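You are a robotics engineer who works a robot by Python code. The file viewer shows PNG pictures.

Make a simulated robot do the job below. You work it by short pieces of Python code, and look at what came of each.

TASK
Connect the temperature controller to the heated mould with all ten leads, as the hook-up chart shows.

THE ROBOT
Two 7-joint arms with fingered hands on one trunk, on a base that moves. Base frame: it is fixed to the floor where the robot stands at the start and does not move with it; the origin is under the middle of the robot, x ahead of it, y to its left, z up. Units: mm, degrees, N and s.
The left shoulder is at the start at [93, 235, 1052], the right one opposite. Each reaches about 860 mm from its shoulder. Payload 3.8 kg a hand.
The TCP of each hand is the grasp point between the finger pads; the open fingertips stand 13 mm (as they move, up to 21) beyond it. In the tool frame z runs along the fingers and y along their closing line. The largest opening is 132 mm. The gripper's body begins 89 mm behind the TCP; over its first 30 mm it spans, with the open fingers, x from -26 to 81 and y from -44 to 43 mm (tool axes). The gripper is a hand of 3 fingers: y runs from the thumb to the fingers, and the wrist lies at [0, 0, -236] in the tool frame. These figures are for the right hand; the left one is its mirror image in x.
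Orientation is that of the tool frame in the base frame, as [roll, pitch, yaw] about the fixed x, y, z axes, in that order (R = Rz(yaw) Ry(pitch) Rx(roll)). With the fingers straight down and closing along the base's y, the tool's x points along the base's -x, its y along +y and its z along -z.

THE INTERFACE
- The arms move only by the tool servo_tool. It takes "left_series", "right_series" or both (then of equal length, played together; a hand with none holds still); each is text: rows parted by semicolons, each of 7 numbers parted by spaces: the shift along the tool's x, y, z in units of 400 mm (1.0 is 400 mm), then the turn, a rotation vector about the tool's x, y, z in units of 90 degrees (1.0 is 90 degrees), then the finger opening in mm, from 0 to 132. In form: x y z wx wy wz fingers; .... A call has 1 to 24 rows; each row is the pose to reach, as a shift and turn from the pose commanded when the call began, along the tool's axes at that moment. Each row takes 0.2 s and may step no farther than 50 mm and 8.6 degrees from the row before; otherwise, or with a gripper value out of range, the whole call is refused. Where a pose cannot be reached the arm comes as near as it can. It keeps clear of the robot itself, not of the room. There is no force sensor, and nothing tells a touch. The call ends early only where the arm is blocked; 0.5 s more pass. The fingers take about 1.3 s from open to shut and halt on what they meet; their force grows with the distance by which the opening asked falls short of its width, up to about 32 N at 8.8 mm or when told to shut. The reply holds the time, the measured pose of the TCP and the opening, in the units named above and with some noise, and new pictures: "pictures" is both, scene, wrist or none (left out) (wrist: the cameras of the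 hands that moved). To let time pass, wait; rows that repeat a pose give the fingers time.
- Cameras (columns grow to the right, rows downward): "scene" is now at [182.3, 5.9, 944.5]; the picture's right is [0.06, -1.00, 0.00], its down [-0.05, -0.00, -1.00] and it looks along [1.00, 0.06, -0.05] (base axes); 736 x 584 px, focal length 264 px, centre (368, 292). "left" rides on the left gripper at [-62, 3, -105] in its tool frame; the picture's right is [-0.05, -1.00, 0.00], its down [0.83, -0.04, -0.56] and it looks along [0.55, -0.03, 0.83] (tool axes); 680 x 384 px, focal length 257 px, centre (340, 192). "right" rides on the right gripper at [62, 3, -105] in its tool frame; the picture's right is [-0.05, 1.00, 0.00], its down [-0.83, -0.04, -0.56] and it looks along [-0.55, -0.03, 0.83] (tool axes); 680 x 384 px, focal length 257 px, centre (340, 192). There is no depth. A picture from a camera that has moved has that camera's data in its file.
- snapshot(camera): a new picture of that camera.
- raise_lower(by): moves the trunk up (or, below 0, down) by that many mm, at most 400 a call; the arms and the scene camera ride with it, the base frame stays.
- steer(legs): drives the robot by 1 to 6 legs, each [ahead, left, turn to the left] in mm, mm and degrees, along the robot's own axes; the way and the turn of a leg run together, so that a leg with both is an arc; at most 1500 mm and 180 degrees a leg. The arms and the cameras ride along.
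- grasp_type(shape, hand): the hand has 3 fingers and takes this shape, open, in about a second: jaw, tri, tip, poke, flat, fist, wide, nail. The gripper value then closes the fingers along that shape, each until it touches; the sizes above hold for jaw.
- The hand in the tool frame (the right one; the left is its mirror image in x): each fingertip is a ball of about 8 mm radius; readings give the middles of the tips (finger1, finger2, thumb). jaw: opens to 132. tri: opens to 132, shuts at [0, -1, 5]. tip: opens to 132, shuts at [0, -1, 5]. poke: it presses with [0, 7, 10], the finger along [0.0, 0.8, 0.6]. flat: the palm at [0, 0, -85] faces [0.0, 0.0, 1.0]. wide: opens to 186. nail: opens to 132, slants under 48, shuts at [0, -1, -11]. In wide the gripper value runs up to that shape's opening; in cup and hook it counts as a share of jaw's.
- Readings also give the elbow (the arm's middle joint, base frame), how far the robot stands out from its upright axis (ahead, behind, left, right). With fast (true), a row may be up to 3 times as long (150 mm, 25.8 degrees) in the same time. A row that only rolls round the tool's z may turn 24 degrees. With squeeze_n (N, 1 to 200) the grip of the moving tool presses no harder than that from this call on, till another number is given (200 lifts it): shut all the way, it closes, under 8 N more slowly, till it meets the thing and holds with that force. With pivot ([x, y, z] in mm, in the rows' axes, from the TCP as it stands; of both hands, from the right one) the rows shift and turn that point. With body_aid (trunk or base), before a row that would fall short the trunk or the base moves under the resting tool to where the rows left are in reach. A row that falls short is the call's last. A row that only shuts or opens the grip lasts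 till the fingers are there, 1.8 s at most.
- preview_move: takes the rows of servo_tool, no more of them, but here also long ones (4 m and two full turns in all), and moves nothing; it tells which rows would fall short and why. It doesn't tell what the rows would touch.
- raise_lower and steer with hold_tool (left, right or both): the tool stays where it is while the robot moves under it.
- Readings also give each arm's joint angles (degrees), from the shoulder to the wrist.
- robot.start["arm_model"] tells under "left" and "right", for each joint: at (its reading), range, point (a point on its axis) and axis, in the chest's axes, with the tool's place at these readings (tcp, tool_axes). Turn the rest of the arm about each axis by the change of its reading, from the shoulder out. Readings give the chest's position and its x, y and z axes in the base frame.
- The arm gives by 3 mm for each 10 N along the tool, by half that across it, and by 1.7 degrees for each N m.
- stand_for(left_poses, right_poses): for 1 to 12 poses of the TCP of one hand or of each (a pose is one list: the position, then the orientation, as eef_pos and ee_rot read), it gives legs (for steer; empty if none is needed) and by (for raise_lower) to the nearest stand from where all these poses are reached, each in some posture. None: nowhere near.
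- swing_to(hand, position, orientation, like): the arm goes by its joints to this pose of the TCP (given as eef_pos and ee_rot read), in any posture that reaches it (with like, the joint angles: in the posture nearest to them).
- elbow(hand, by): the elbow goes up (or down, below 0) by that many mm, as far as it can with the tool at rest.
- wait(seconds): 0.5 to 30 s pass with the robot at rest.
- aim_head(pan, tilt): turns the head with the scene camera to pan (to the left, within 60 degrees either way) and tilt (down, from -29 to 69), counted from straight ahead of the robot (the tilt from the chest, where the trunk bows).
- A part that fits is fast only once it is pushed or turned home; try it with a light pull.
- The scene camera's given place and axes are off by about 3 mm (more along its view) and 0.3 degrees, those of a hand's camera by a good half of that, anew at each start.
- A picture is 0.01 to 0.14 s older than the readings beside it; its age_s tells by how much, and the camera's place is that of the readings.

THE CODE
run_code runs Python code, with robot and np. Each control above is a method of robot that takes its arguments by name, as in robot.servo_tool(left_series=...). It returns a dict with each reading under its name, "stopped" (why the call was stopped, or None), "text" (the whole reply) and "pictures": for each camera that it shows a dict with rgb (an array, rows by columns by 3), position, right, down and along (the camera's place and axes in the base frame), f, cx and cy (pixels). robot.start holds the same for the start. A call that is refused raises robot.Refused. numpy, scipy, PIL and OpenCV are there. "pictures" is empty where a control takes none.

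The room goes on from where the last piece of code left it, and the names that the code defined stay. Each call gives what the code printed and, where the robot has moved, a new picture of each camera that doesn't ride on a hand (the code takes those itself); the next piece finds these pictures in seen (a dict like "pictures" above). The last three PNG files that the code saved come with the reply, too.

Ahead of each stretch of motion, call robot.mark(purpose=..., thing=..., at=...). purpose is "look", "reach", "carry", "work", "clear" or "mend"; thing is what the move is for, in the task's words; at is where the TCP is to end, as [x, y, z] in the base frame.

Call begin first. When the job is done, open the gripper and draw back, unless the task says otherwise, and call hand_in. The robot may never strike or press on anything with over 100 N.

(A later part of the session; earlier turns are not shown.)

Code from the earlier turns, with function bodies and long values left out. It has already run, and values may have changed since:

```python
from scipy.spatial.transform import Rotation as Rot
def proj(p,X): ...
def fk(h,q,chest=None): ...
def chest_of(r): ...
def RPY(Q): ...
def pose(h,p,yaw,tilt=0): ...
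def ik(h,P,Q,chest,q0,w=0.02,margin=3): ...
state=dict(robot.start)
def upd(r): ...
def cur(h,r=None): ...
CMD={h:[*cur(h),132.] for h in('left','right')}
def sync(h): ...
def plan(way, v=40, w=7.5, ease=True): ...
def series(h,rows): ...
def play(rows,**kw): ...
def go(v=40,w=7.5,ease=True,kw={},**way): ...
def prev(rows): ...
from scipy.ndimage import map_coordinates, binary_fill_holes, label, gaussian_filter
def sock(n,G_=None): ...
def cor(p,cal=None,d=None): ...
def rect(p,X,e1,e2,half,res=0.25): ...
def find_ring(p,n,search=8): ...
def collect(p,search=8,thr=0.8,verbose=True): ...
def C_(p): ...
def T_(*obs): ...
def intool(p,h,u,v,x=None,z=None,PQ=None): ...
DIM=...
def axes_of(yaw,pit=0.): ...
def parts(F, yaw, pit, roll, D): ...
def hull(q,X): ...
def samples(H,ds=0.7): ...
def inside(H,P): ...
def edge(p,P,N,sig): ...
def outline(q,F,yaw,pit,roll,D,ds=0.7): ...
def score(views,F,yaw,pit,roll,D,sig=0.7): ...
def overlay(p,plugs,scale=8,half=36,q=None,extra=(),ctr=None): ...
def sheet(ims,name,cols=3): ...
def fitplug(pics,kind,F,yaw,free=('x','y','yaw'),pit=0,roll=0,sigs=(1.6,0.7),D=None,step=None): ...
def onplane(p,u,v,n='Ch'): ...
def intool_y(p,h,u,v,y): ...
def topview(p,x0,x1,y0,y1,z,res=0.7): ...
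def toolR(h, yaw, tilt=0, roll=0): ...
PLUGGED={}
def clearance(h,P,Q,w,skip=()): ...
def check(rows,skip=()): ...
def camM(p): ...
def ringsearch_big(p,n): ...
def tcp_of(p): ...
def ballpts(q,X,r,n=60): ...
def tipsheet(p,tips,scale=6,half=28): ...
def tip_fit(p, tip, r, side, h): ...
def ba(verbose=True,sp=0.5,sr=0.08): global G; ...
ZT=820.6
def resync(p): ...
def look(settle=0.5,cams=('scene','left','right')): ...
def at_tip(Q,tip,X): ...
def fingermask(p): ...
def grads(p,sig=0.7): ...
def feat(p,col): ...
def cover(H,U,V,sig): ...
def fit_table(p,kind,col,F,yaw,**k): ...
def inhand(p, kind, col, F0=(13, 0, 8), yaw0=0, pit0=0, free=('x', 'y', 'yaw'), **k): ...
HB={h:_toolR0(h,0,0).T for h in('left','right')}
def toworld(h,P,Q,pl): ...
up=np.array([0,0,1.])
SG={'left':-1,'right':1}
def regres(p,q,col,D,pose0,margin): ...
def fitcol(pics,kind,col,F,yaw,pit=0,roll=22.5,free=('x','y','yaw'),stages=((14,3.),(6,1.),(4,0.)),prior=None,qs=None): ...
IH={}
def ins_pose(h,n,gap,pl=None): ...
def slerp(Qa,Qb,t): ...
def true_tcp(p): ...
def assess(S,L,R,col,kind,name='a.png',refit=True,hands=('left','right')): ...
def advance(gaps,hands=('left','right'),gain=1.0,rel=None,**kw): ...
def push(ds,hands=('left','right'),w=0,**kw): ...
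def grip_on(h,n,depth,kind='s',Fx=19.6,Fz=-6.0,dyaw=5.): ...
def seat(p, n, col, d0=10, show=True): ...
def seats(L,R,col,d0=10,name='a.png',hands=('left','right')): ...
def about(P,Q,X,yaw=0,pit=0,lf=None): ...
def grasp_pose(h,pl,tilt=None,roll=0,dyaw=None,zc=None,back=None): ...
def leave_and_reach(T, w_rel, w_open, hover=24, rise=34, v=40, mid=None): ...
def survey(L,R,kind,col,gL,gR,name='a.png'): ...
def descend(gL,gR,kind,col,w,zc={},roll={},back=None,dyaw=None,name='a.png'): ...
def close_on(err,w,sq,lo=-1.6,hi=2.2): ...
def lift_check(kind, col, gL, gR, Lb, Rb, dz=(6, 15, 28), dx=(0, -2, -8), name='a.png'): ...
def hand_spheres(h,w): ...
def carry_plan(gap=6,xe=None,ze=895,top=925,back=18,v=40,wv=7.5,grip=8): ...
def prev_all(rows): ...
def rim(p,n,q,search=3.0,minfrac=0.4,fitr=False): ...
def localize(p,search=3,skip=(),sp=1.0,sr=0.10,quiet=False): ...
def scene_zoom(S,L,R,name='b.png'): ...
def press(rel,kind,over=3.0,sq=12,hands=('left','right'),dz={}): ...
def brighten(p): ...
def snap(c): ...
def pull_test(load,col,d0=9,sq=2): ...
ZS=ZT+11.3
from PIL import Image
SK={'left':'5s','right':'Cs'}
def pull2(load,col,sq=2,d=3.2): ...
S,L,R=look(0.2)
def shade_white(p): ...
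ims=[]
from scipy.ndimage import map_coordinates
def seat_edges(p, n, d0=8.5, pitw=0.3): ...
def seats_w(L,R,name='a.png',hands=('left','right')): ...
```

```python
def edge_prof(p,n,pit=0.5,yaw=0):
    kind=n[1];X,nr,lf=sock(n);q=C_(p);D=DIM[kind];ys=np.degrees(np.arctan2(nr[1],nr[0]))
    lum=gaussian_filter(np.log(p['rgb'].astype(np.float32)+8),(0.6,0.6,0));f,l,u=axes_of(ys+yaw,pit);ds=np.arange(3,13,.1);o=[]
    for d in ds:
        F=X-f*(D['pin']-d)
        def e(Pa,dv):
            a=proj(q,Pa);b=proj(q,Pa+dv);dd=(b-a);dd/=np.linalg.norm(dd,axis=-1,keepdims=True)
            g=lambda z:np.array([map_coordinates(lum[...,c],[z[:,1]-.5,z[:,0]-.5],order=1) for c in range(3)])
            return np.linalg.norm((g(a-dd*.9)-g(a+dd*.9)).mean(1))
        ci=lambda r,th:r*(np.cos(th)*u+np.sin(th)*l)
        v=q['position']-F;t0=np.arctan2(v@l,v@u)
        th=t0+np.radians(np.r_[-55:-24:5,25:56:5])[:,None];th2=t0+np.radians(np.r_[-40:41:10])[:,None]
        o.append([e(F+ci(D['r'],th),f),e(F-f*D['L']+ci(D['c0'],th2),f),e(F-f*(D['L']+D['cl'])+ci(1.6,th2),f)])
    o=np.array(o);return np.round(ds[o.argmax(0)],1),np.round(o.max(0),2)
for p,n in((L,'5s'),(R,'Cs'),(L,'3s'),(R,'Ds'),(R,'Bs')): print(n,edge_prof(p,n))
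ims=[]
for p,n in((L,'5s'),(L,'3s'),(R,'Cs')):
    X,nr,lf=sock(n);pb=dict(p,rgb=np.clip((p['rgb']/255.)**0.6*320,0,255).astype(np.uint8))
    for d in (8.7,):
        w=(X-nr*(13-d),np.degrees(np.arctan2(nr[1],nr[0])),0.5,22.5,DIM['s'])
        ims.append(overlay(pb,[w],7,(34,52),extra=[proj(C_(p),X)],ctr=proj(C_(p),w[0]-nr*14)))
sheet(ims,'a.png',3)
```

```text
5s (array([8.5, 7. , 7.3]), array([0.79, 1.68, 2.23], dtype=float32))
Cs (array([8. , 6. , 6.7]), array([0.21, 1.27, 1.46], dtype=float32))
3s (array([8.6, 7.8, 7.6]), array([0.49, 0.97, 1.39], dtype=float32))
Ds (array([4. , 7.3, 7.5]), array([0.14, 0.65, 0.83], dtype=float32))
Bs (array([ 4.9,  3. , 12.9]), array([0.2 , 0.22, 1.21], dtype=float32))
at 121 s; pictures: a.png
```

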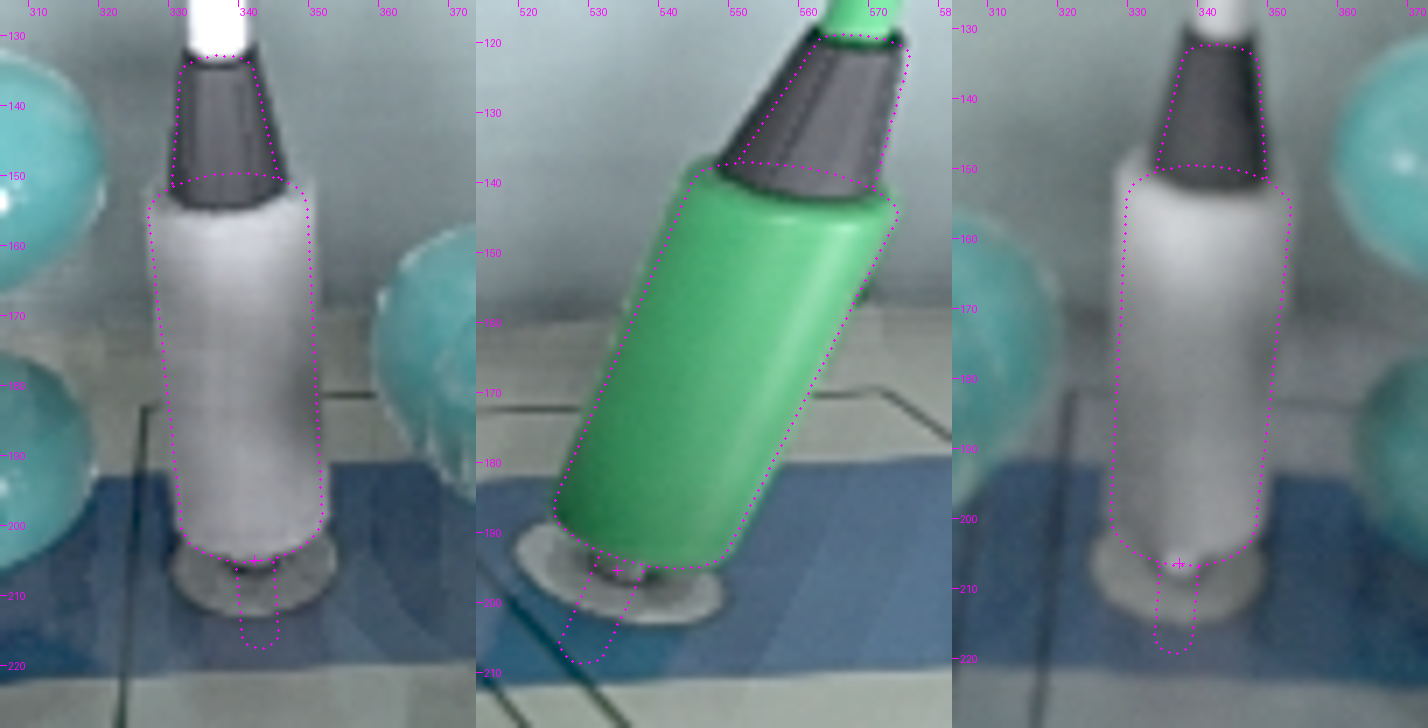

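```python
dep={'left':8.3,'right':7.7}
robot.mark(purpose='work',thing='white sensor plugs: press home again',at=[float(x) for x in CMD['right'][0]+[2,0,-3]])
rows={}
for h in SG:
    (P,Q),pl=grip_on(h,SK[h],dep[h],Fx=18.8,Fz=-6.0,dyaw=5.);print(h,P-CMD[h][0],np.degrees(Rot.from_matrix(Q@CMD[h][1].T).as_rotvec()));rows[h]=[(P,Q,18),(P,Q,0)];IH[h]=pl
play(rows,squeeze_n=16)
S,L,R=look(0.1)
for p in(L,R): localize(p,skip=(SK[p['cam']],));print(edge_prof(p,SK[p['cam']]));CMD[p['cam']][:2]=true_tcp(p)
T={h:9.2-dep[h]+3.6 for h in SG}
push([{h:T[h]*t for h in SG} for t in(.4,.75,1)]);aim={h:CMD[h][0].copy() for h in SG}
S,L,R=look(0.1)
def show_seat(L,R,name='a.png',d=8.7):
    ims=[]
    for p in(L,R):
        h=p['cam'];n=SK[h];localize(p,skip=(n,));CMD[h][:2]=true_tcp(p);print('  ',n,edge_prof(p,n))
        X,nr,lf=sock(n);pb=dict(p,rgb=np.clip((p['rgb']/255.)**0.6*320,0,255).astype(np.uint8));D=DIM[n[1]]
        w=(X-nr*(D['pin']-d),np.degrees(np.arctan2(nr[1],nr[0])),0.5,22.5,D)
        ims.append(overlay(pb,[w],7,(40,56),extra=[proj(C_(p),X)],ctr=proj(C_(p),w[0]-nr*14)))
    sheet(ims,name,2)
show_seat(L,R)
print({h:(aim[h]-CMD[h][0])@sock(SK[h])[1] for h in aim})
```

```text
left [ 0.18 -0.7  -4.3 ] [ 0.02 -2.29  1.68]
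right [-0.6   0.32 -4.37] [ 0.04 -2.18 -2.02]
left rows 2 pos [824.  122.6 862.8] err [-0.48 -0.2  -1.54] rot err [ 0.18  0.16 -0.08] w 7.5 q [118.  42. -73.  69.  89. -90. -43.]
right rows 2 pos [ 816.7 -181.8  865.8] err [-1.13  0.36  1.46] rot err [ 0.24 -0.    0.19] w 7.5 q [109.  63. -67.  80.  89. -91. -52.]
left 2s 3s 4h 5h 5s d [ 1.94  0.75  0.76 -0.02 -0.02 -0.02] rms 0.08
(array([8.6, 7.5, 7.6]), array([0.62, 1.13, 1.77], dtype=float32))
right Ah As Ch Cs Dh Eh Es d [ 0.43  0.23  0.7   0.02 -0.1  -0.11] rms 0.10
(array([8.6, 6.9, 7.2]), array([0.4 , 0.78, 0.87], dtype=float32))
left rows 3 pos [824.1 122.9 864.6] err [-4.36  0.06  1.41] rot err [ 0.13 -0.02  0.3 ] w 7.8 q [118.  41. -73.  68.  89. -91. -43.]
right rows 3 pos [ 818.  -181.3  866.2] err [-4.7   0.64  0.51] rot err [0.11 0.18 0.22] w 7.5 q [109.  62. -67.  79.  89. -92. -52.]
left 2s 3s 4h 5h 5s d [ 2.13 -0.54 -0.26  0.03  0.04  0.  ] rms 0.09
   5s (array([9.2, 8.4, 8.4]), array([0.67, 1.17, 1.65], dtype=float32))
right Ah As Ch Cs Dh Eh Es d [ 0.71 -0.89 -0.04  0.08 -0.09  0.03] rms 0.12
   Cs (array([8.7, 7.3, 7.6]), array([0.42, 0.92, 1.06], dtype=float32))
{'left': np.float64(3.861996514704595), 'right': np.float64(4.059759533982504)}
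at 124 s; pictures: scene, a.png
```

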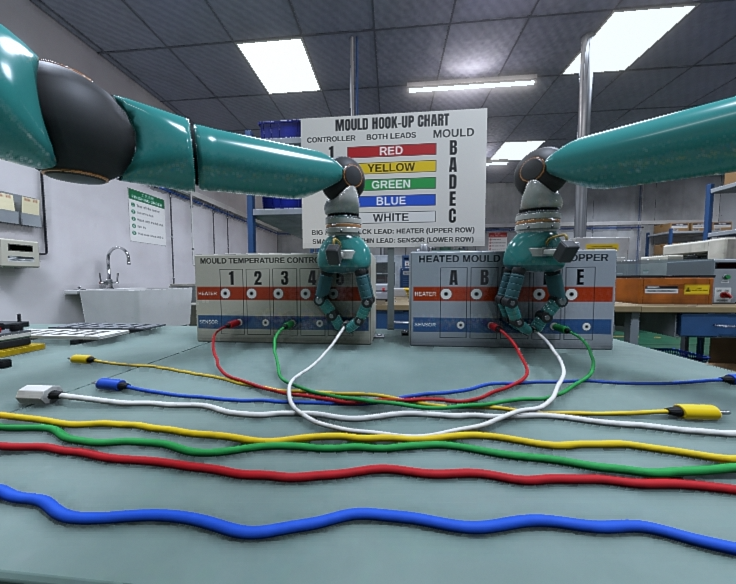

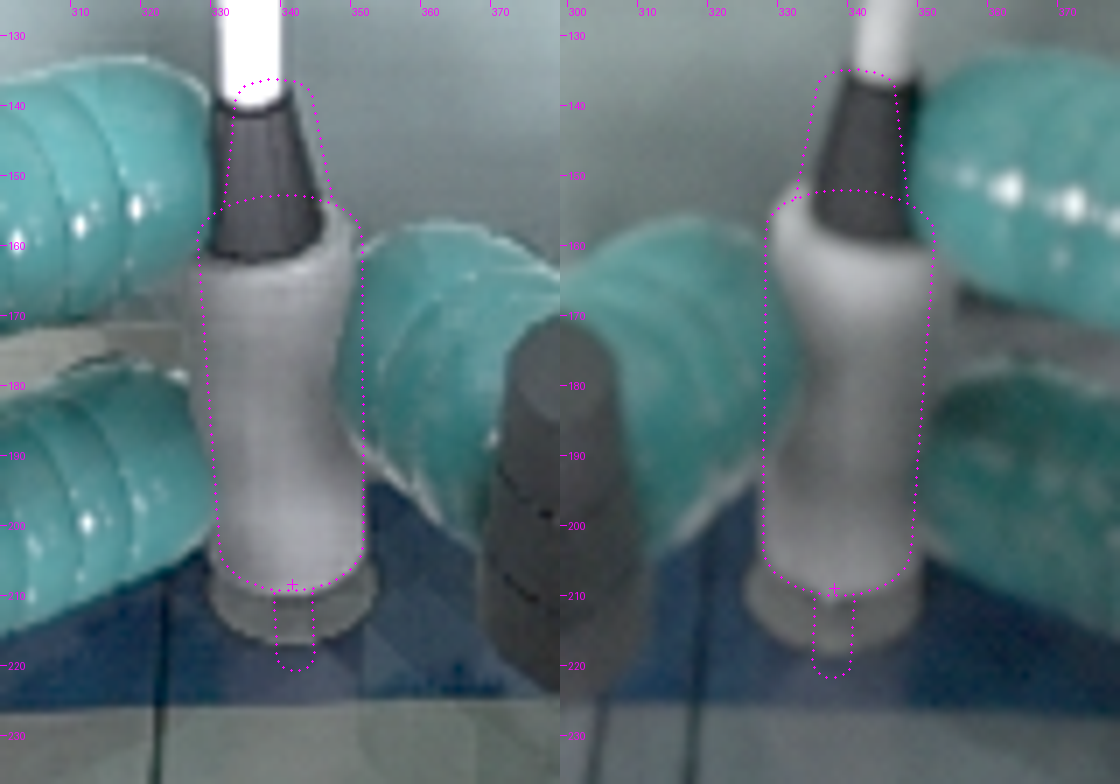

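```python
robot.mark(purpose='clear',thing='white sensor plugs: let go',at=[float(x) for x in CMD['right'][0]])
for h in SG: CMD[h][0]=CMD[h][0]+sock(SK[h])[1]*3.9
rows={h:[(CMD[h][0]-sock(SK[h])[1]*2.8,CMD[h][1],0),(CMD[h][0]-sock(SK[h])[1]*2.8,CMD[h][1],19)] for h in SG}
play(rows,squeeze_n=16)
S,L,R=look(0.2);show_seat(L,R)
```

```text
left rows 2 pos [826.3 122.7 866.7] err [ 0.6  -0.26  2.5 ] rot err [-0.11 -0.31  0.25] w 18.0 q [118.  42. -73.  69.  89. -90. -43.]
right rows 2 pos [ 818.8 -182.6  865.2] err [-0.93 -0.44 -0.17] rot err [ 0.13 -0.36  0.04] w 18.1 q [109.  63. -67.  80.  89. -91. -52.]
left 2s 3s 4h 5h 5s d [ 1.91  0.35 -0.32 -0.01  0.04  0.02] rms 0.06
   5s (array([9.1, 7.9, 8. ]), array([0.77, 1.57, 2.27], dtype=float32))
right Ch Cs Dh Eh Es d [ 1.56  0.6  -0.06  0.01 -0.04 -0.05] rms 0.10
   Cs (array([8.5, 6.7, 7.3]), array([0.35, 1.06, 1.39], dtype=float32))
at 125 s; pictures: scene, a.png
```

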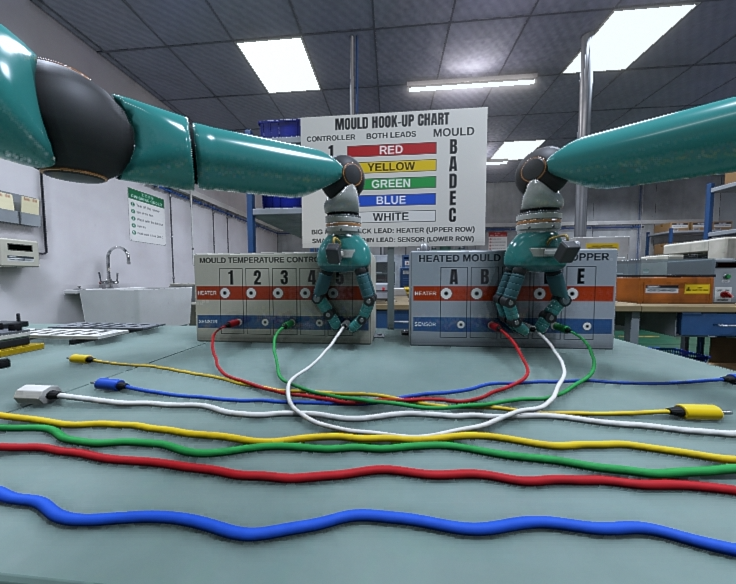

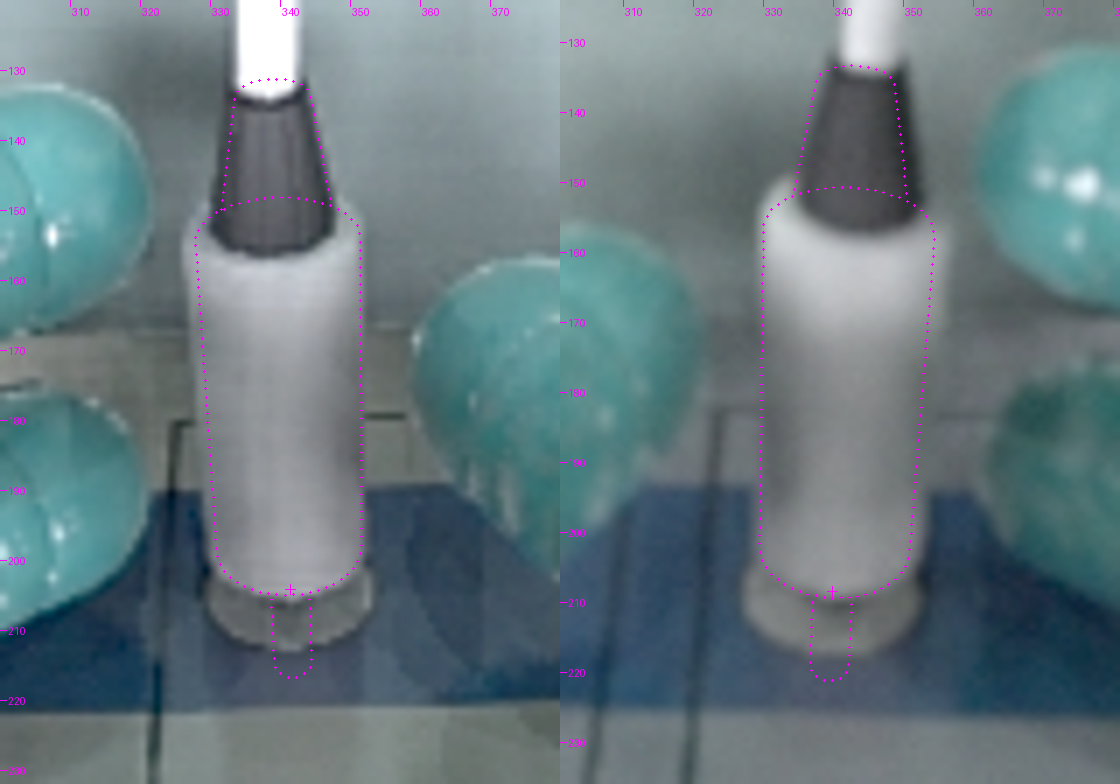

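```python
PLUGGED.update({'5s':'white','Cs':'white'})
topview(S,450,880,-450,560,ZT+3,0.8).save('b.png')
yL,s1=fit_table(S,'s','yellow',(726.5,507.6),82,free=('x','y'));yR,s2=fit_table(S,'s','yellow',(617,-225),-91,free=('x','y'))
print(yL[:2],s1,yR[:2],s2)
sheet([overlay(S,[yL],8,(45,30)),overlay(S,[yR],8,(45,30))],'a.png',2)
```

```text
(array([725.12, 506.9 , 826.15]), 82) 0.137224886978061 (array([ 614.75, -230.03,  826.15]), -91) 0.12590420499230645
at 125 s; pictures: b.png, a.png
```

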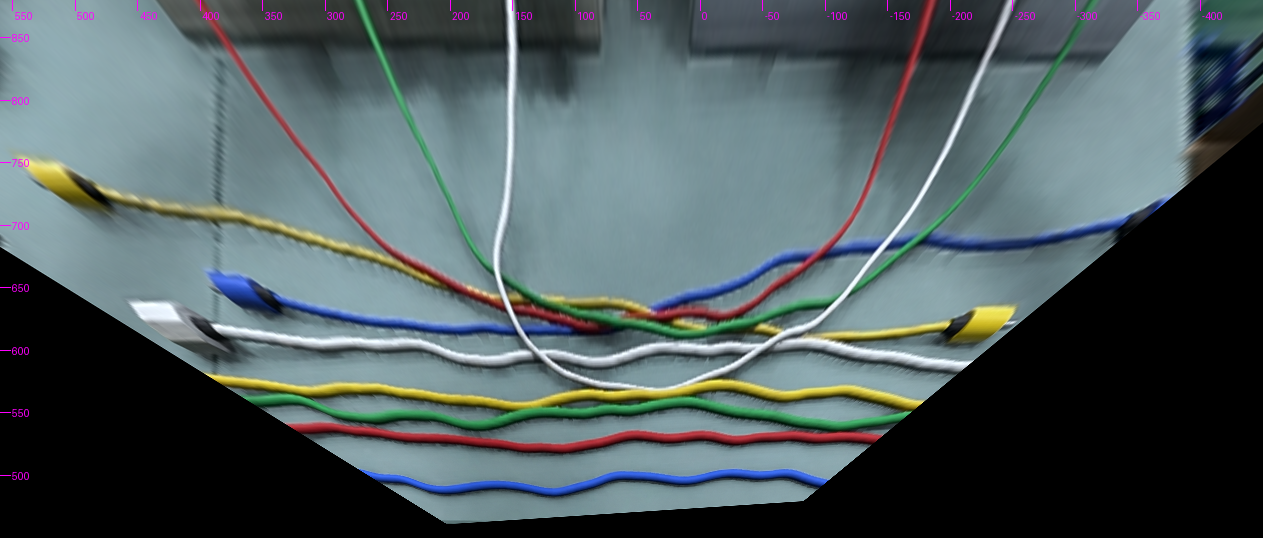

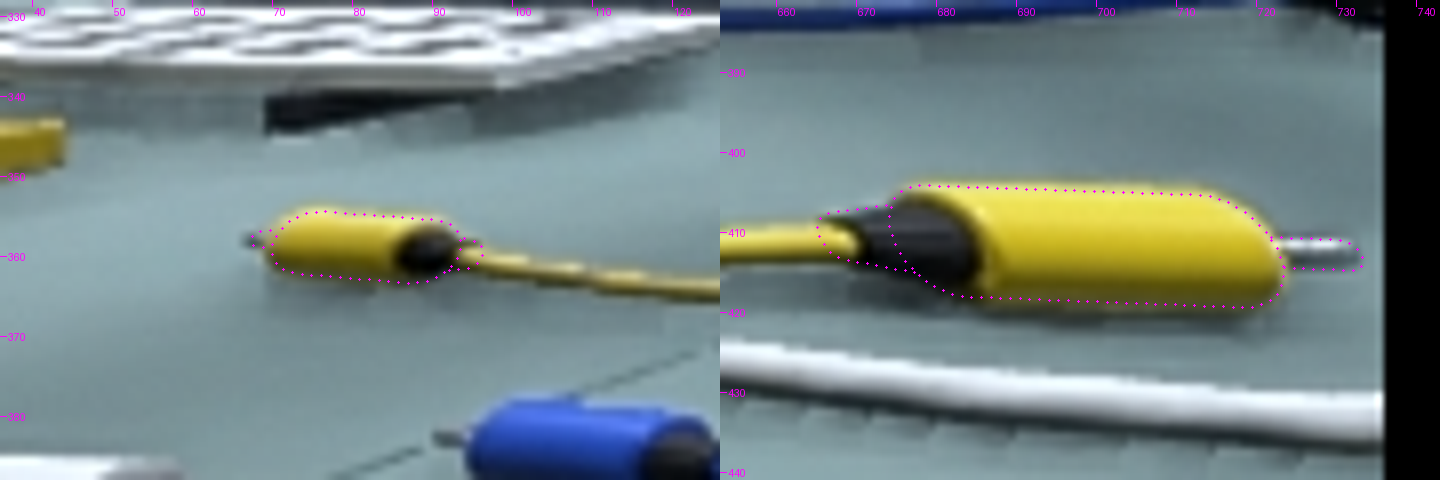

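```python
def reach_rows(T,w_open,hover=24,rise=34,v=40,mid=None):
    way={}
    for h,(P1,Q1) in T.items():
        P0,Q0,w_rel=CMD[h];nr=sock(SK[h])[1];a=P0-nr*8+up*(rise*.6);b=P0-nr*32+up*rise;H=P1+up*hover;zt=max(b[2]+5,H[2]+30,mid or 0)
        c=b+(H-b)*0.45;c[2]=zt;d=b+(H-b)*0.92;d[2]=H[2]+18
        way[h]=[(a,Q0,w_rel),(b,slerp(Q0,Q1,.08),w_rel),(c,slerp(Q0,Q1,.5),w_open),(d,slerp(Q0,Q1,.95),w_open),(H,Q1,w_open)]
    rows=plan(way,v=[16,28,v,v,18]);check(rows,skip=tuple(SK.values()));return rows
yR=(yR[0],-90.)+yR[2:]
T={'left':grasp_pose('left',yL,zc=ZS),'right':grasp_pose('right',yR,zc=ZS)}
rows=reach_rows(T,17,hover=26)
if prev_all(rows):
    robot.mark(purpose='reach',thing='yellow sensor lead: both plugs',at=[float(x) for x in T['right'][0]])
    play(rows,squeeze_n=200)
    S,L,R=look(0.3);yL,yR=survey(L,R,'s','yellow',yL,yR)
    Image.fromarray(np.concatenate([L['rgb'],R['rgb']],0)).resize((1020,1152),Image.LANCZOS).save('b.png')
```

```text
left min clearance {'table': (np.float64(23.7), 18), 'ctl': (np.float64(4.6), 0), 'mould': (np.float64(61.2), 0), 'plugs': (np.float64(38.1), 7)}
right min clearance {'table': (np.float64(23.7), 18), 'ctl': (np.float64(210.0), 0), 'mould': (np.float64(4.6), 0), 'plugs': (np.float64(17.8), 0)}
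every row is in reach
left rows 19 pos [724.7 488.9 855.9] err [ 2.17  0.32 -2.  ] rot err [-0.  -0.  -0.3] w 18.1 q [103.  92. -74.  91.  97. -86.  12.]
right rows 19 pos [ 613.7 -212.   857. ] err [-1.04 -0.47 -0.9 ] rot err [ 0.12 -0.29  0.02] w 16.8 q [104.  88. -68. 127.  97. -89.  61.]
left [723.84 508.38 826.15] 82.7 rms 0.13 | right [ 617.19 -230.16  826.15] -88.9 rms 0.12
at 129 s; pictures: scene, a.png, b.png
```

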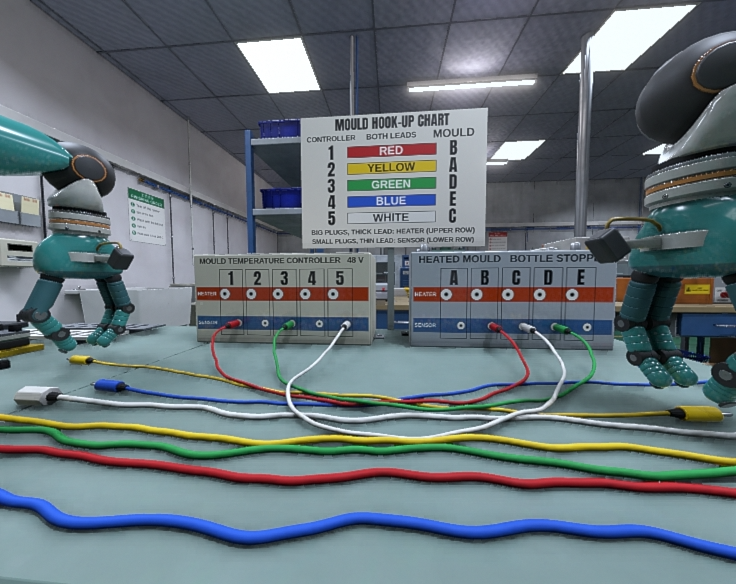

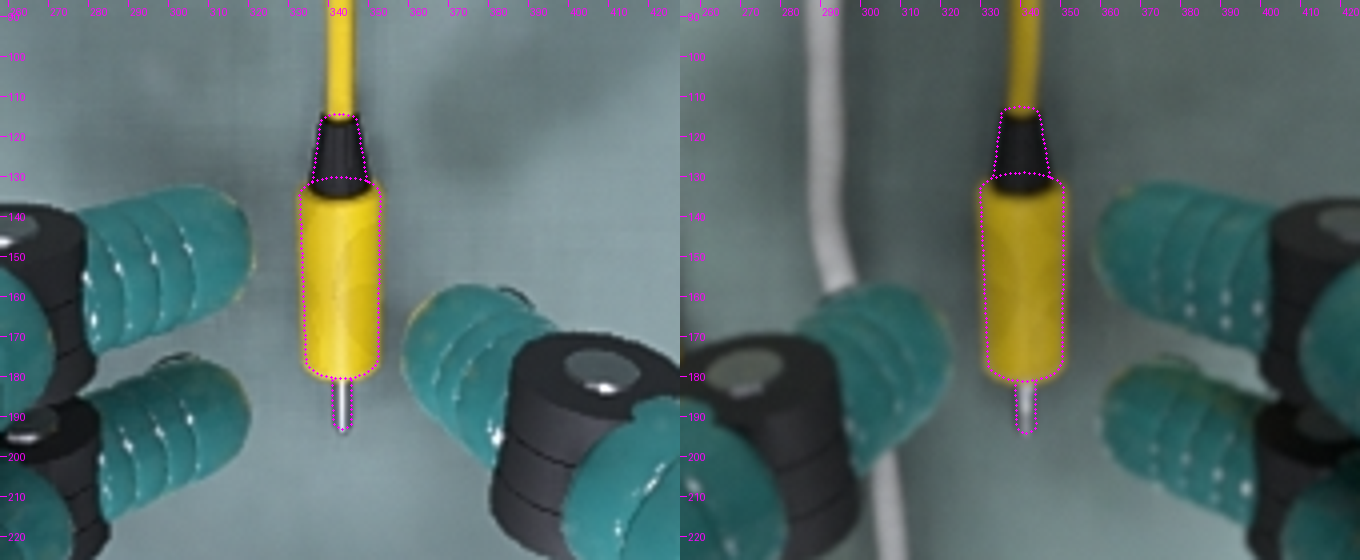

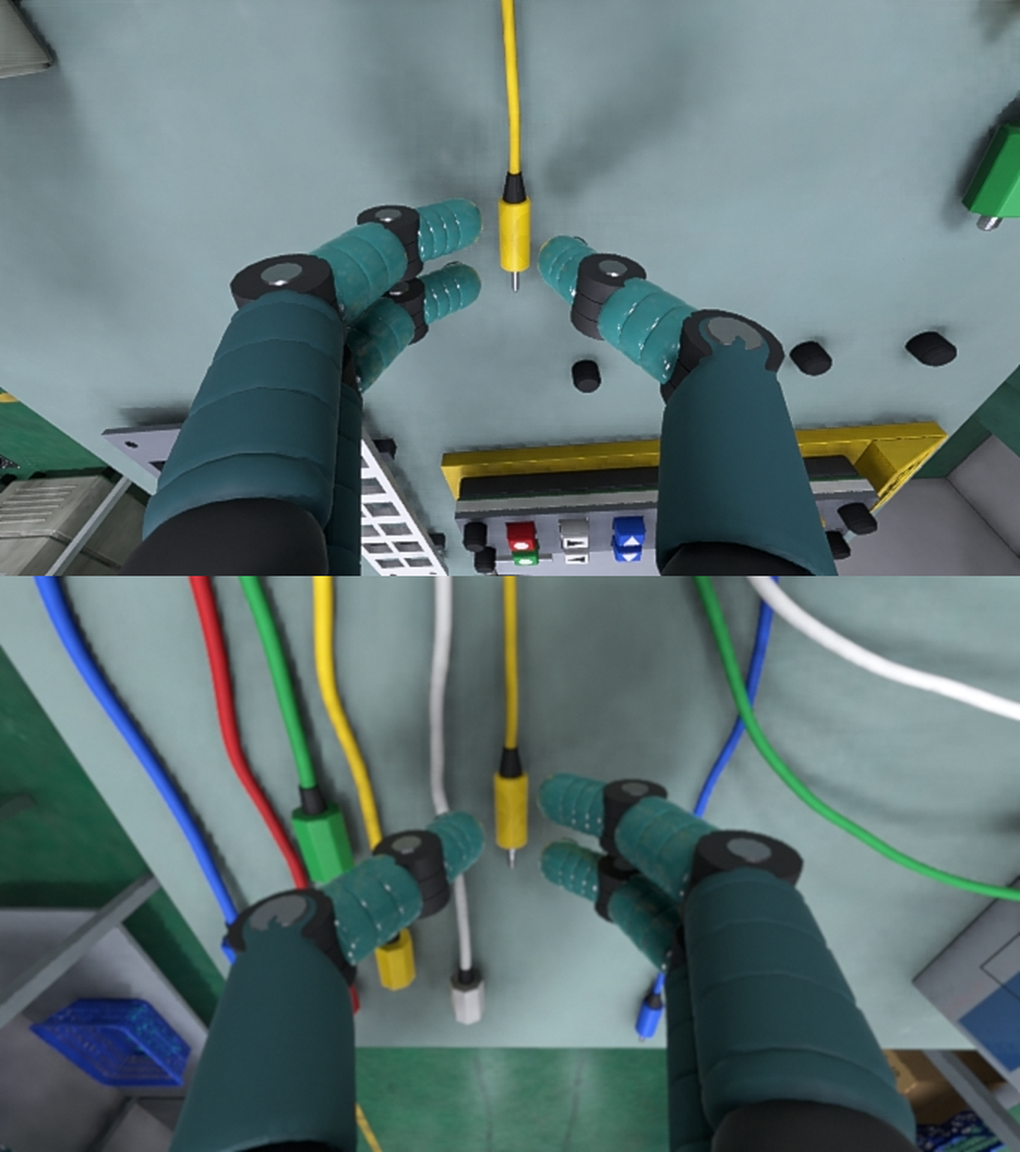

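```python
SK={'left':'2s','right':'As'}
yL,yR,err,L,R=descend(yL,yR,'s','yellow',17,zc={'left':ZS,'right':ZS})
print(state['left_fingertips'],state['right_fingertips'])
```

```text
left rows 4 pos [722.1 487.3 835. ] err [ 0.63 -2.74  3.1 ] rot err [-0.13 -0.18  0.01] w 18.2 q [101.  92. -75.  92.  97. -83.  13.]
right rows 4 pos [ 613.6 -210.6  836. ] err [-3.23  1.06  4.1 ] rot err [ 0.29  0.12 -0.06] w 17.2 q [102.  87. -69. 127.  94. -87.  61.]
left [723.98 508.17 826.15] 82.5 rms 0.13 | right [ 615.04 -229.94  826.15] -89.7 rms 0.15
   left to go: along 1.0 across 0.4 up -2.7
   right to go: along 1.0 across 1.1 up -2.6
[[-12.0, 16.0, 5.1], [12.4, 16.9, 5.4], [-0.3, -17.5, 3.6]] [[11.8, 16.4, 4.2], [-12.7, 15.0, 4.6], [-0.1, -17.0, 4.9]]
at 130 s; pictures: scene, a.png
```

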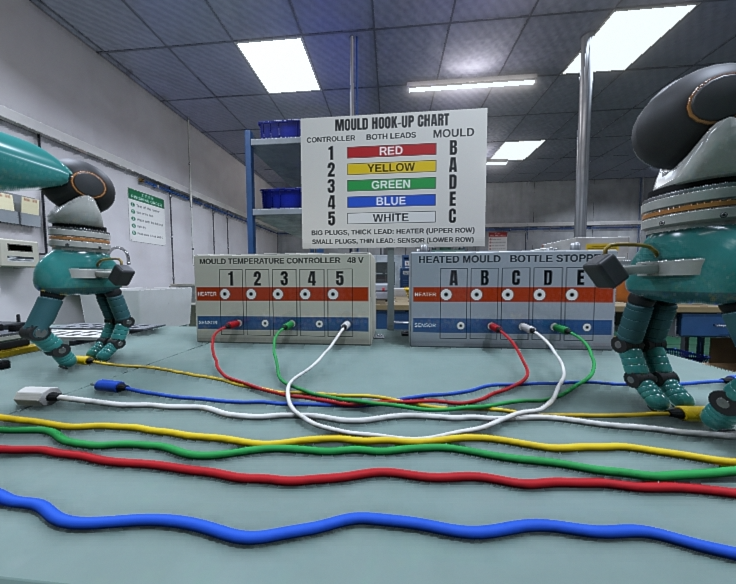

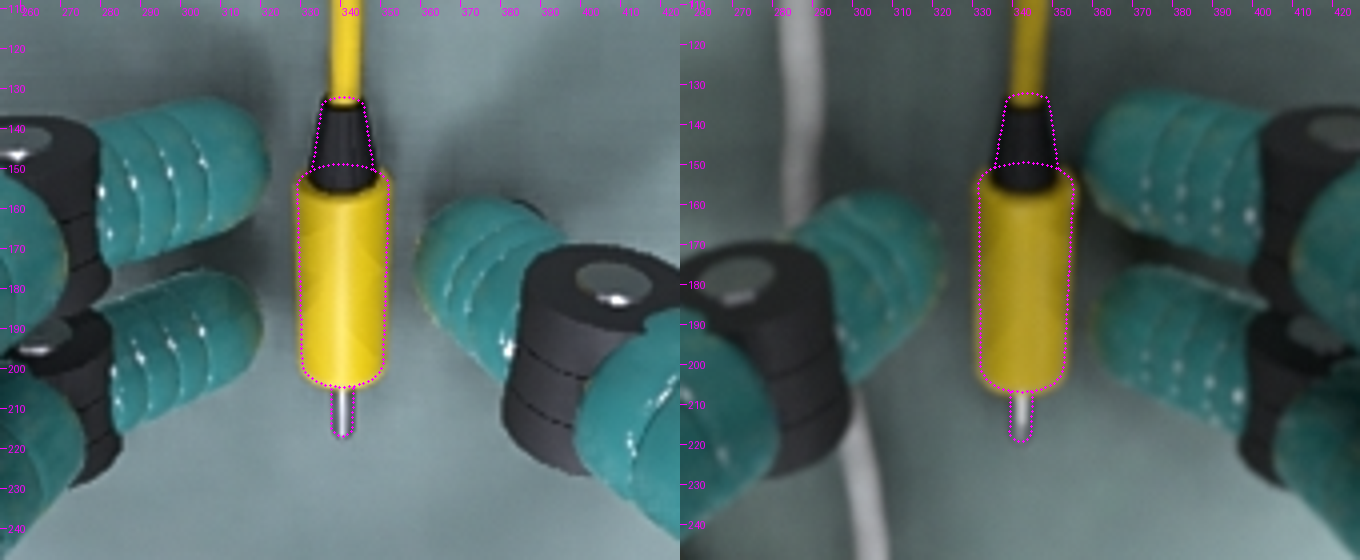

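```python
err={h:(e[0],e[1],0,e[3],e[4]) for h,e in err.items()}
close_on(err,17,9)
S,L,R=look(0.1)
yL2,yR2=survey(L,R,'s','yellow',yL,yR,'b.png')
if min(state['left_width'],state['right_width'])>4.5:
    robot.mark(purpose='carry',thing='yellow sensor lead to sensor sockets 2 and A',at=[float(x) for x in sock('As')[0]-[25,0,-7]])
    S,L,R=lift_check('s','yellow',yL2,yR2,L,R,dz=(8,17,30),dx=(0,0,2))
```

```text
left rows 1 pos [720.4 489.6 835. ] err [-1.41  0.85  0.36] rot err [ 0.03 -0.1   0.27] w 5.8 q [101.  92. -75.  91.  97. -84.  13.]
right rows 1 pos [ 612.7 -209.7  835. ] err [-1.16  0.74  0.49] rot err [ 0.16  0.1  -0.02] w 4.0 q [102.  87. -69. 127.  95. -87.  61.]
left [723.42 507.89 826.15] 83.8 rms 0.15 | right [ 613.66 -229.77  826.15] -92.9 rms 0.14
at 131 s; pictures: scene, b.png
```

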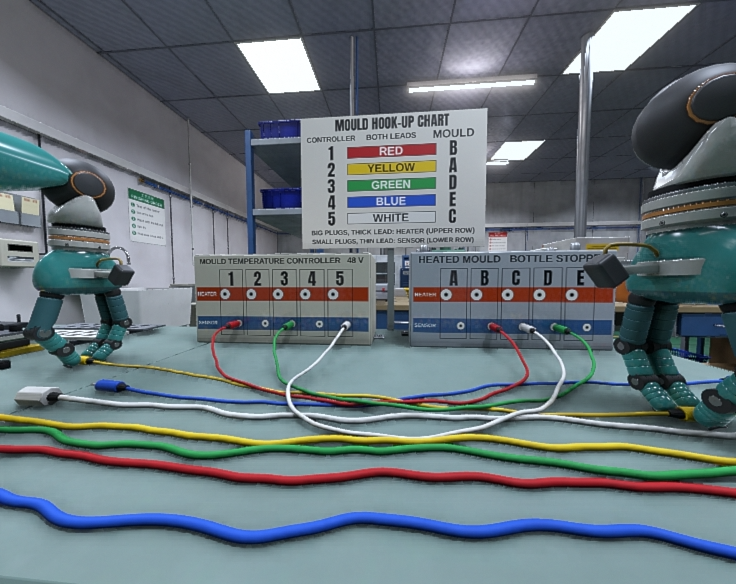

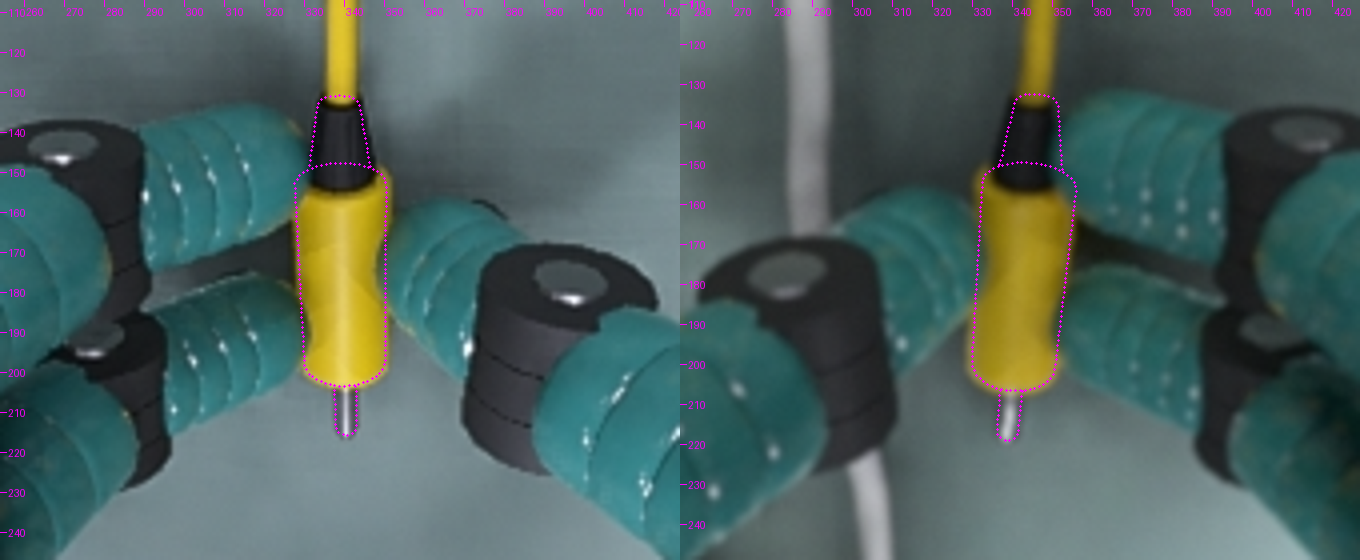

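```python
print(state['left_fingertips'],state['right_fingertips'])
robot.mark(purpose='carry',thing='yellow sensor lead to sensor sockets 2 and A',at=[float(x) for x in sock('As')[0]-[25,0,-7]])
S,L,R=lift_check('s','yellow',yL2,yR2,L,R,dz=(8,17,30),dx=(0,0,2))
```

```text
[[-11.9, 12.2, 5.4], [11.7, 11.0, 6.2], [0.0, -13.0, 5.1]] [[11.8, 11.9, 4.4], [-12.5, 10.5, 6.2], [-0.2, -12.2, 5.0]]
left on bench, in hand [18.5   1.09 -9.88] 4.0 -2.9
right on bench, in hand [19.25 -1.31 -9.85] -7.0 -2.7
left rows 3 pos [722.6 488.9 862.3] err [-0.53 -0.12 -2.78] rot err [ 0.06 -0.22  0.02] w 7.0 q [103.  92. -73.  91.  97. -88.  13.]
right rows 3 pos [ 614.8 -209.9  864. ] err [-0.8   0.12 -1.07] rot err [-0.06  0.1   0.06] w 7.3 q [104.  88. -66. 126.  98. -90.  60.]
[[-11.9, 11.2, 4.9], [12.2, 9.7, 4.9], [-0.4, -11.7, 3.5]] [[12.1, 11.5, 4.6], [-11.0, 10.1, 4.6], [0.8, -11.3, 4.1]]
left lifted [18.73  1.85 -9.88] 6.4 -2.9 rms 0.10
right lifted [19.2  -1.56 -9.85] -7.2 -2.7 rms 0.08
at 132 s; pictures: scene, a.png
```

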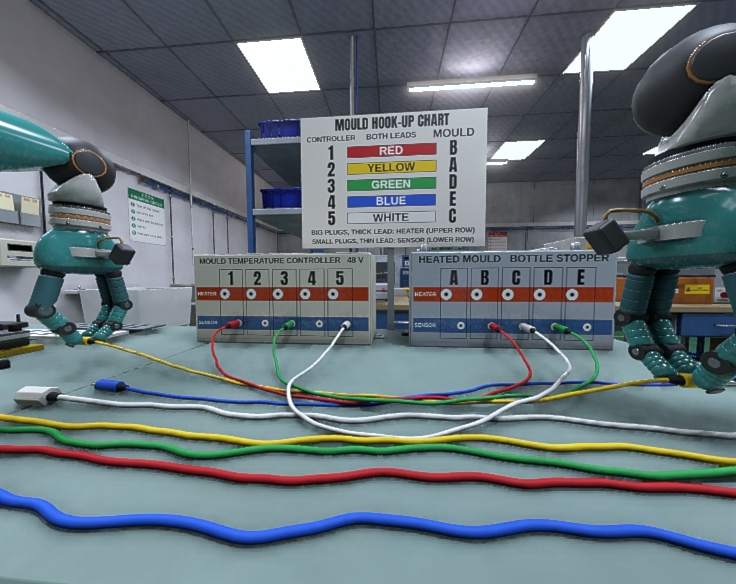

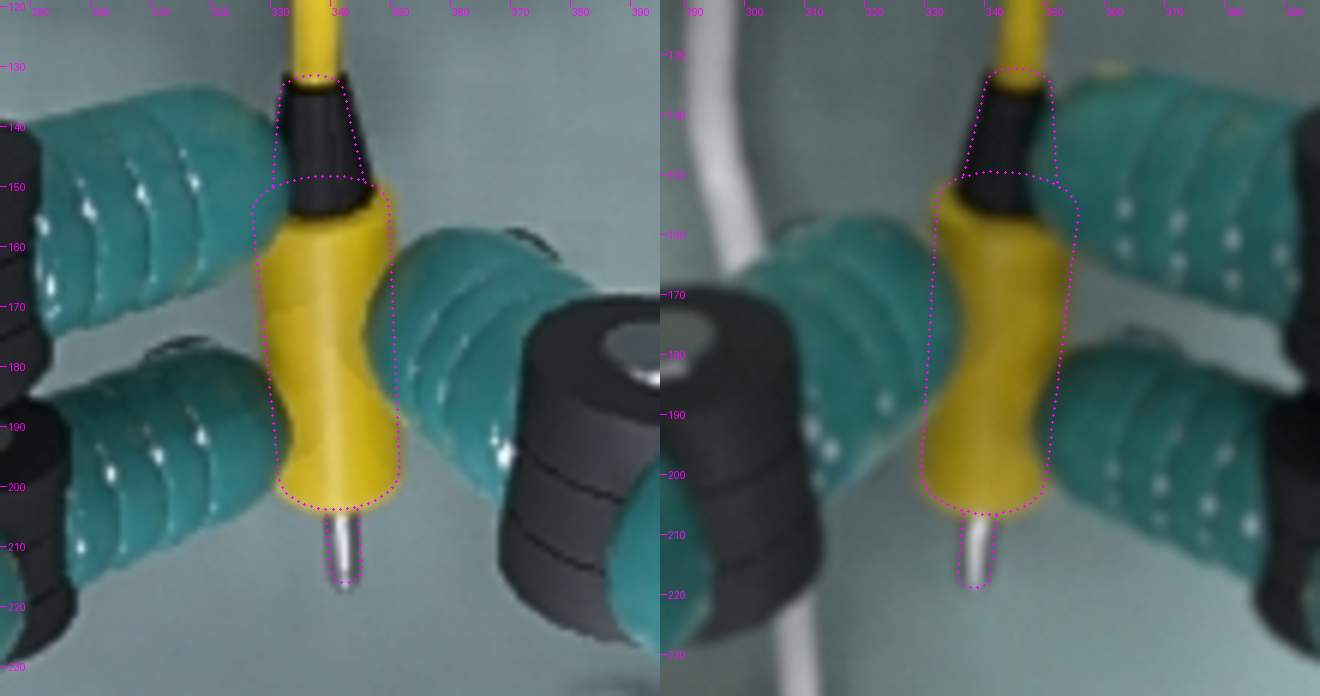

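```python
def carry2(gap=6,top=918,back=20,v=38,lead=(.22,.42),lead2=(.72,.92),grip=8,wv=7.5):
    way={}
    for h,n in SK.items():
        P0,Q0,_=CMD[h];P1,Q1=ins_pose(h,n,gap);nr=sock(n)[1];off=P1[2]-sock(n)[0][2];B=P1-nr*back
        la=lead[h] if isinstance(lead,dict) else lead;lb=lead2[h] if isinstance(lead2,dict) else lead2
        a=P0+(B-P0)*[*la,0];a[2]=P0[2]+(top+off-P0[2])*0.88
        b=P0+(B-P0)*[*lb,0];b[2]=top+off-(top+off-P1[2])*.25
        c=B.copy();c[2]=P1[2]+6
        way[h]=[(a,slerp(Q0,Q1,.36),0),(b,slerp(Q0,Q1,.82),0),(c,Q1,0),(P1,Q1,0)]
    rows=plan(way,v=[v,v,v*.7,9],w=wv)
    check({h:[(p,q,grip) for p,q,_ in r] for h,r in rows.items()});return rows
rows=carry2(lead={'left':(.0,.35),'right':(.25,.5)},lead2={'left':(.55,.88),'right':(.72,.95)})
for h in rows: print(h,np.round([r[0] for r in rows[h]]).tolist())
if prev_all(rows):
    play(rows);S,L,R=look(0.4);IH0=dict(IH);rel=assess(S,L,R,'yellow','s');scene_zoom(S,L,R)
```

```text
left min clearance {'table': (np.float64(34.7), 16), 'ctl': (np.float64(14.5), 16), 'mould': (np.float64(220.7), 16), 'plugs': (np.float64(18.2), 16)}
right min clearance {'table': (np.float64(34.7), 16), 'ctl': (np.float64(113.4), 16), 'mould': (np.float64(14.3), 16), 'plugs': (np.float64(21.6), 16)}
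left [[723.0, 478.0, 874.0], [723.0, 467.0, 887.0], [723.0, 455.0, 900.0], [723.0, 441.0, 911.0], [723.0, 425.0, 918.0], [724.0, 408.0, 919.0], [727.0, 388.0, 919.0], [733.0, 366.0, 918.0], [741.0, 344.0, 917.0], [751.0, 324.0, 915.0], [760.0, 307.0, 913.0], [772.0, 294.0, 902.0], [786.0, 283.0, 882.0], [796.0, 280.0, 874.0], [804.0, 280.0, 871.0], [809.0, 280.0, 869.0], [813.0, 280.0, 869.0]]
right [[620.0, -200.0, 875.0], [626.0, -189.0, 888.0], [633.0, -177.0, 900.0], [642.0, -164.0, 911.0], [651.0, -152.0, 918.0], [662.0, -140.0, 919.0], [675.0, -127.0, 919.0], [688.0, -114.0, 918.0], [703.0, -102.0, 917.0], [719.0, -93.0, 915.0], [735.0, -86.0, 913.0], [755.0, -82.0, 902.0], [776.0, -79.0, 882.0], [789.0, -79.0, 874.0], [797.0, -79.0, 871.0], [803.0, -79.0, 869.0], [806.0, -79.0, 869.0]]
every row is in reach
left rows 17 pos [814.1 280.3 866.4] err [ 0.6   0.52 -2.53] rot err [-0.18  0.3  -0.05] w 7.1 q [111.  62. -70.  78.  92. -92. -57.]
right rows 17 pos [807.9 -80.3 867.1] err [ 1.97 -1.04 -1.84] rot err [-0.06  0.01 -0.1 ] w 7.2 q [112.  50. -67.  77.  88. -95. -44.]
left 1h 2h 2s 3h 5h 5s d [ 1.02 -0.66  0.85  0.05  0.08 -0.03] rms 0.06
   left in hand [19.1   2.16 -9.88] yaw 6.8 pit -2.9 moved [0.37 0.32 0.  ] rms 0.09 | tip (in,left,up) [-5.24  1.82 -2.4 ] axis 0.4 -0.4
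right Ah As Bh Ch Cs Dh Ds d [ 0.69  0.55  0.86  0.01 -0.03 -0.08] rms 0.10
   right in hand [19.66 -1.54 -9.85] yaw -6.7 pit -2.7 moved [0.45 0.02 0.  ] rms 0.09 | tip (in,left,up) [-3.71 -0.44 -1.15] axis 0.4 0.1
at 136 s; pictures: scene, a.png, b.png
```

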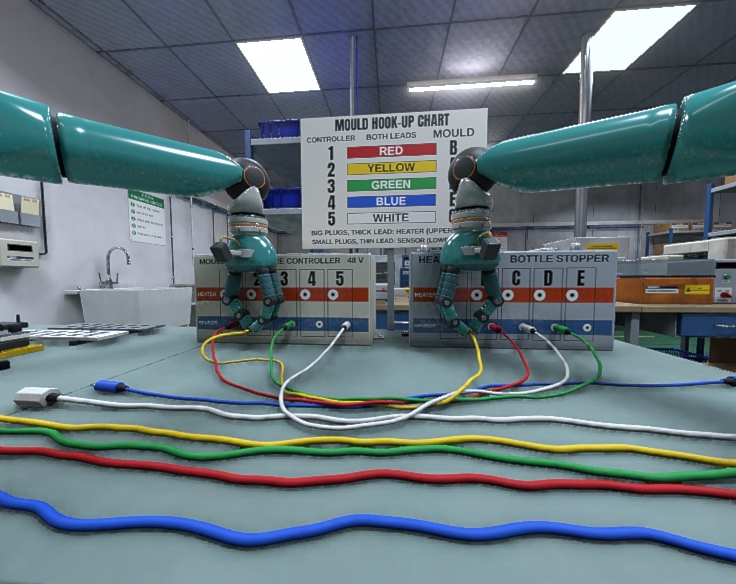

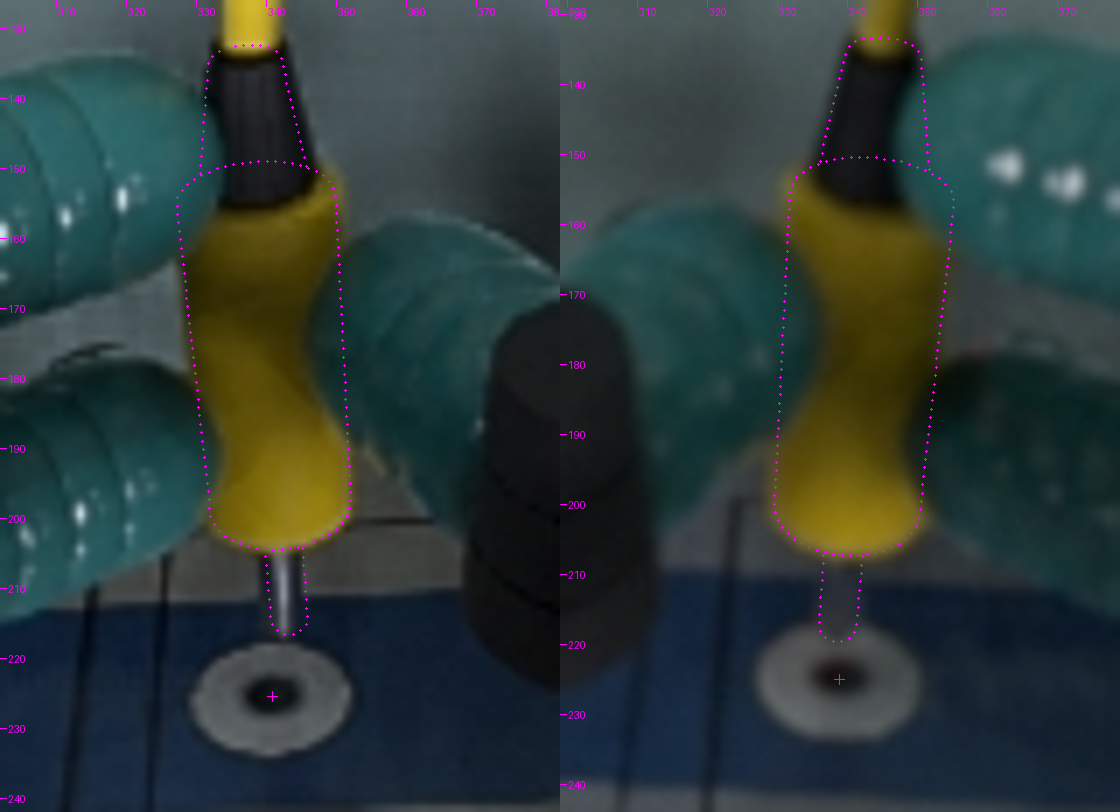

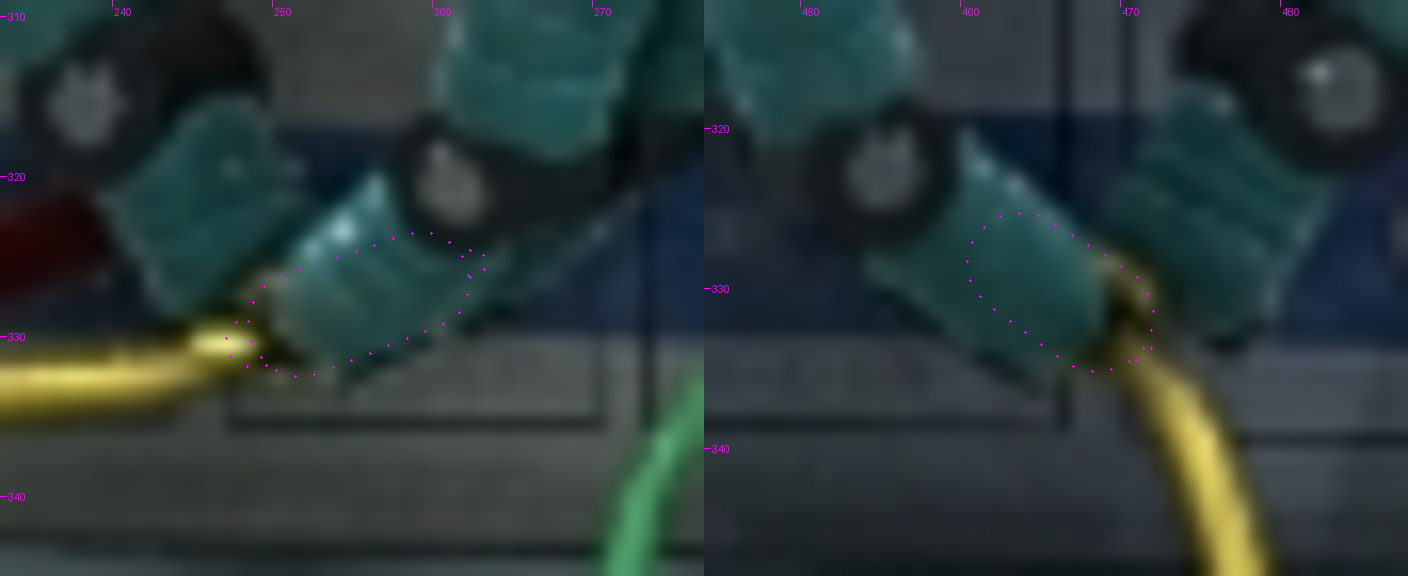

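```python
robot.mark(purpose='work',thing='yellow sensor plugs into sensor sockets 2 and A',at=[float(x) for x in ins_pose('right','As',-9.2)[0]])
advance([3.0,1.2,-1,-4],gain=0.88,rel=rel)
S,L,R=look(0.2)
rel=assess(S,L,R,'yellow','s')
```

```text
left rows 4 pos [821.6 279.1 871. ] err [-1.5  -0.57  2.38] rot err [-0.05 -0.02  0.  ] w 7.1 q [112.  61. -70.  75.  92. -92. -58.]
right rows 4 pos [813.7 -78.6 869.7] err [-1.78  0.82  0.92] rot err [-0.06 -0.19 -0.2 ] w 5.3 q [113.  49. -67.  74.  88. -95. -45.]
left 1h 2h 2s 3h 5h 5s d [ 1.83  0.51 -0.08  0.01  0.06  0.1 ] rms 0.05
   left in hand [18.75  2.11 -9.88] yaw 6.7 pit -2.9 moved [-0.35 -0.06  0.  ] rms 0.08 | tip (in,left,up) [2.53 0.52 0.73] axis -0.2 0.1
right Ah As Bh Ch Cs Ds d [ 1.07 -0.33 -0.53  0.02 -0.03  0.03] rms 0.09
   right in hand [18.55 -1.7  -9.85] yaw -7.5 pit -2.7 moved [-1.1  -0.16  0.  ] rms 0.12 | tip (in,left,up) [1.8  0.15 0.53] axis -0.9 0.0
at 137 s; pictures: scene, a.png
```

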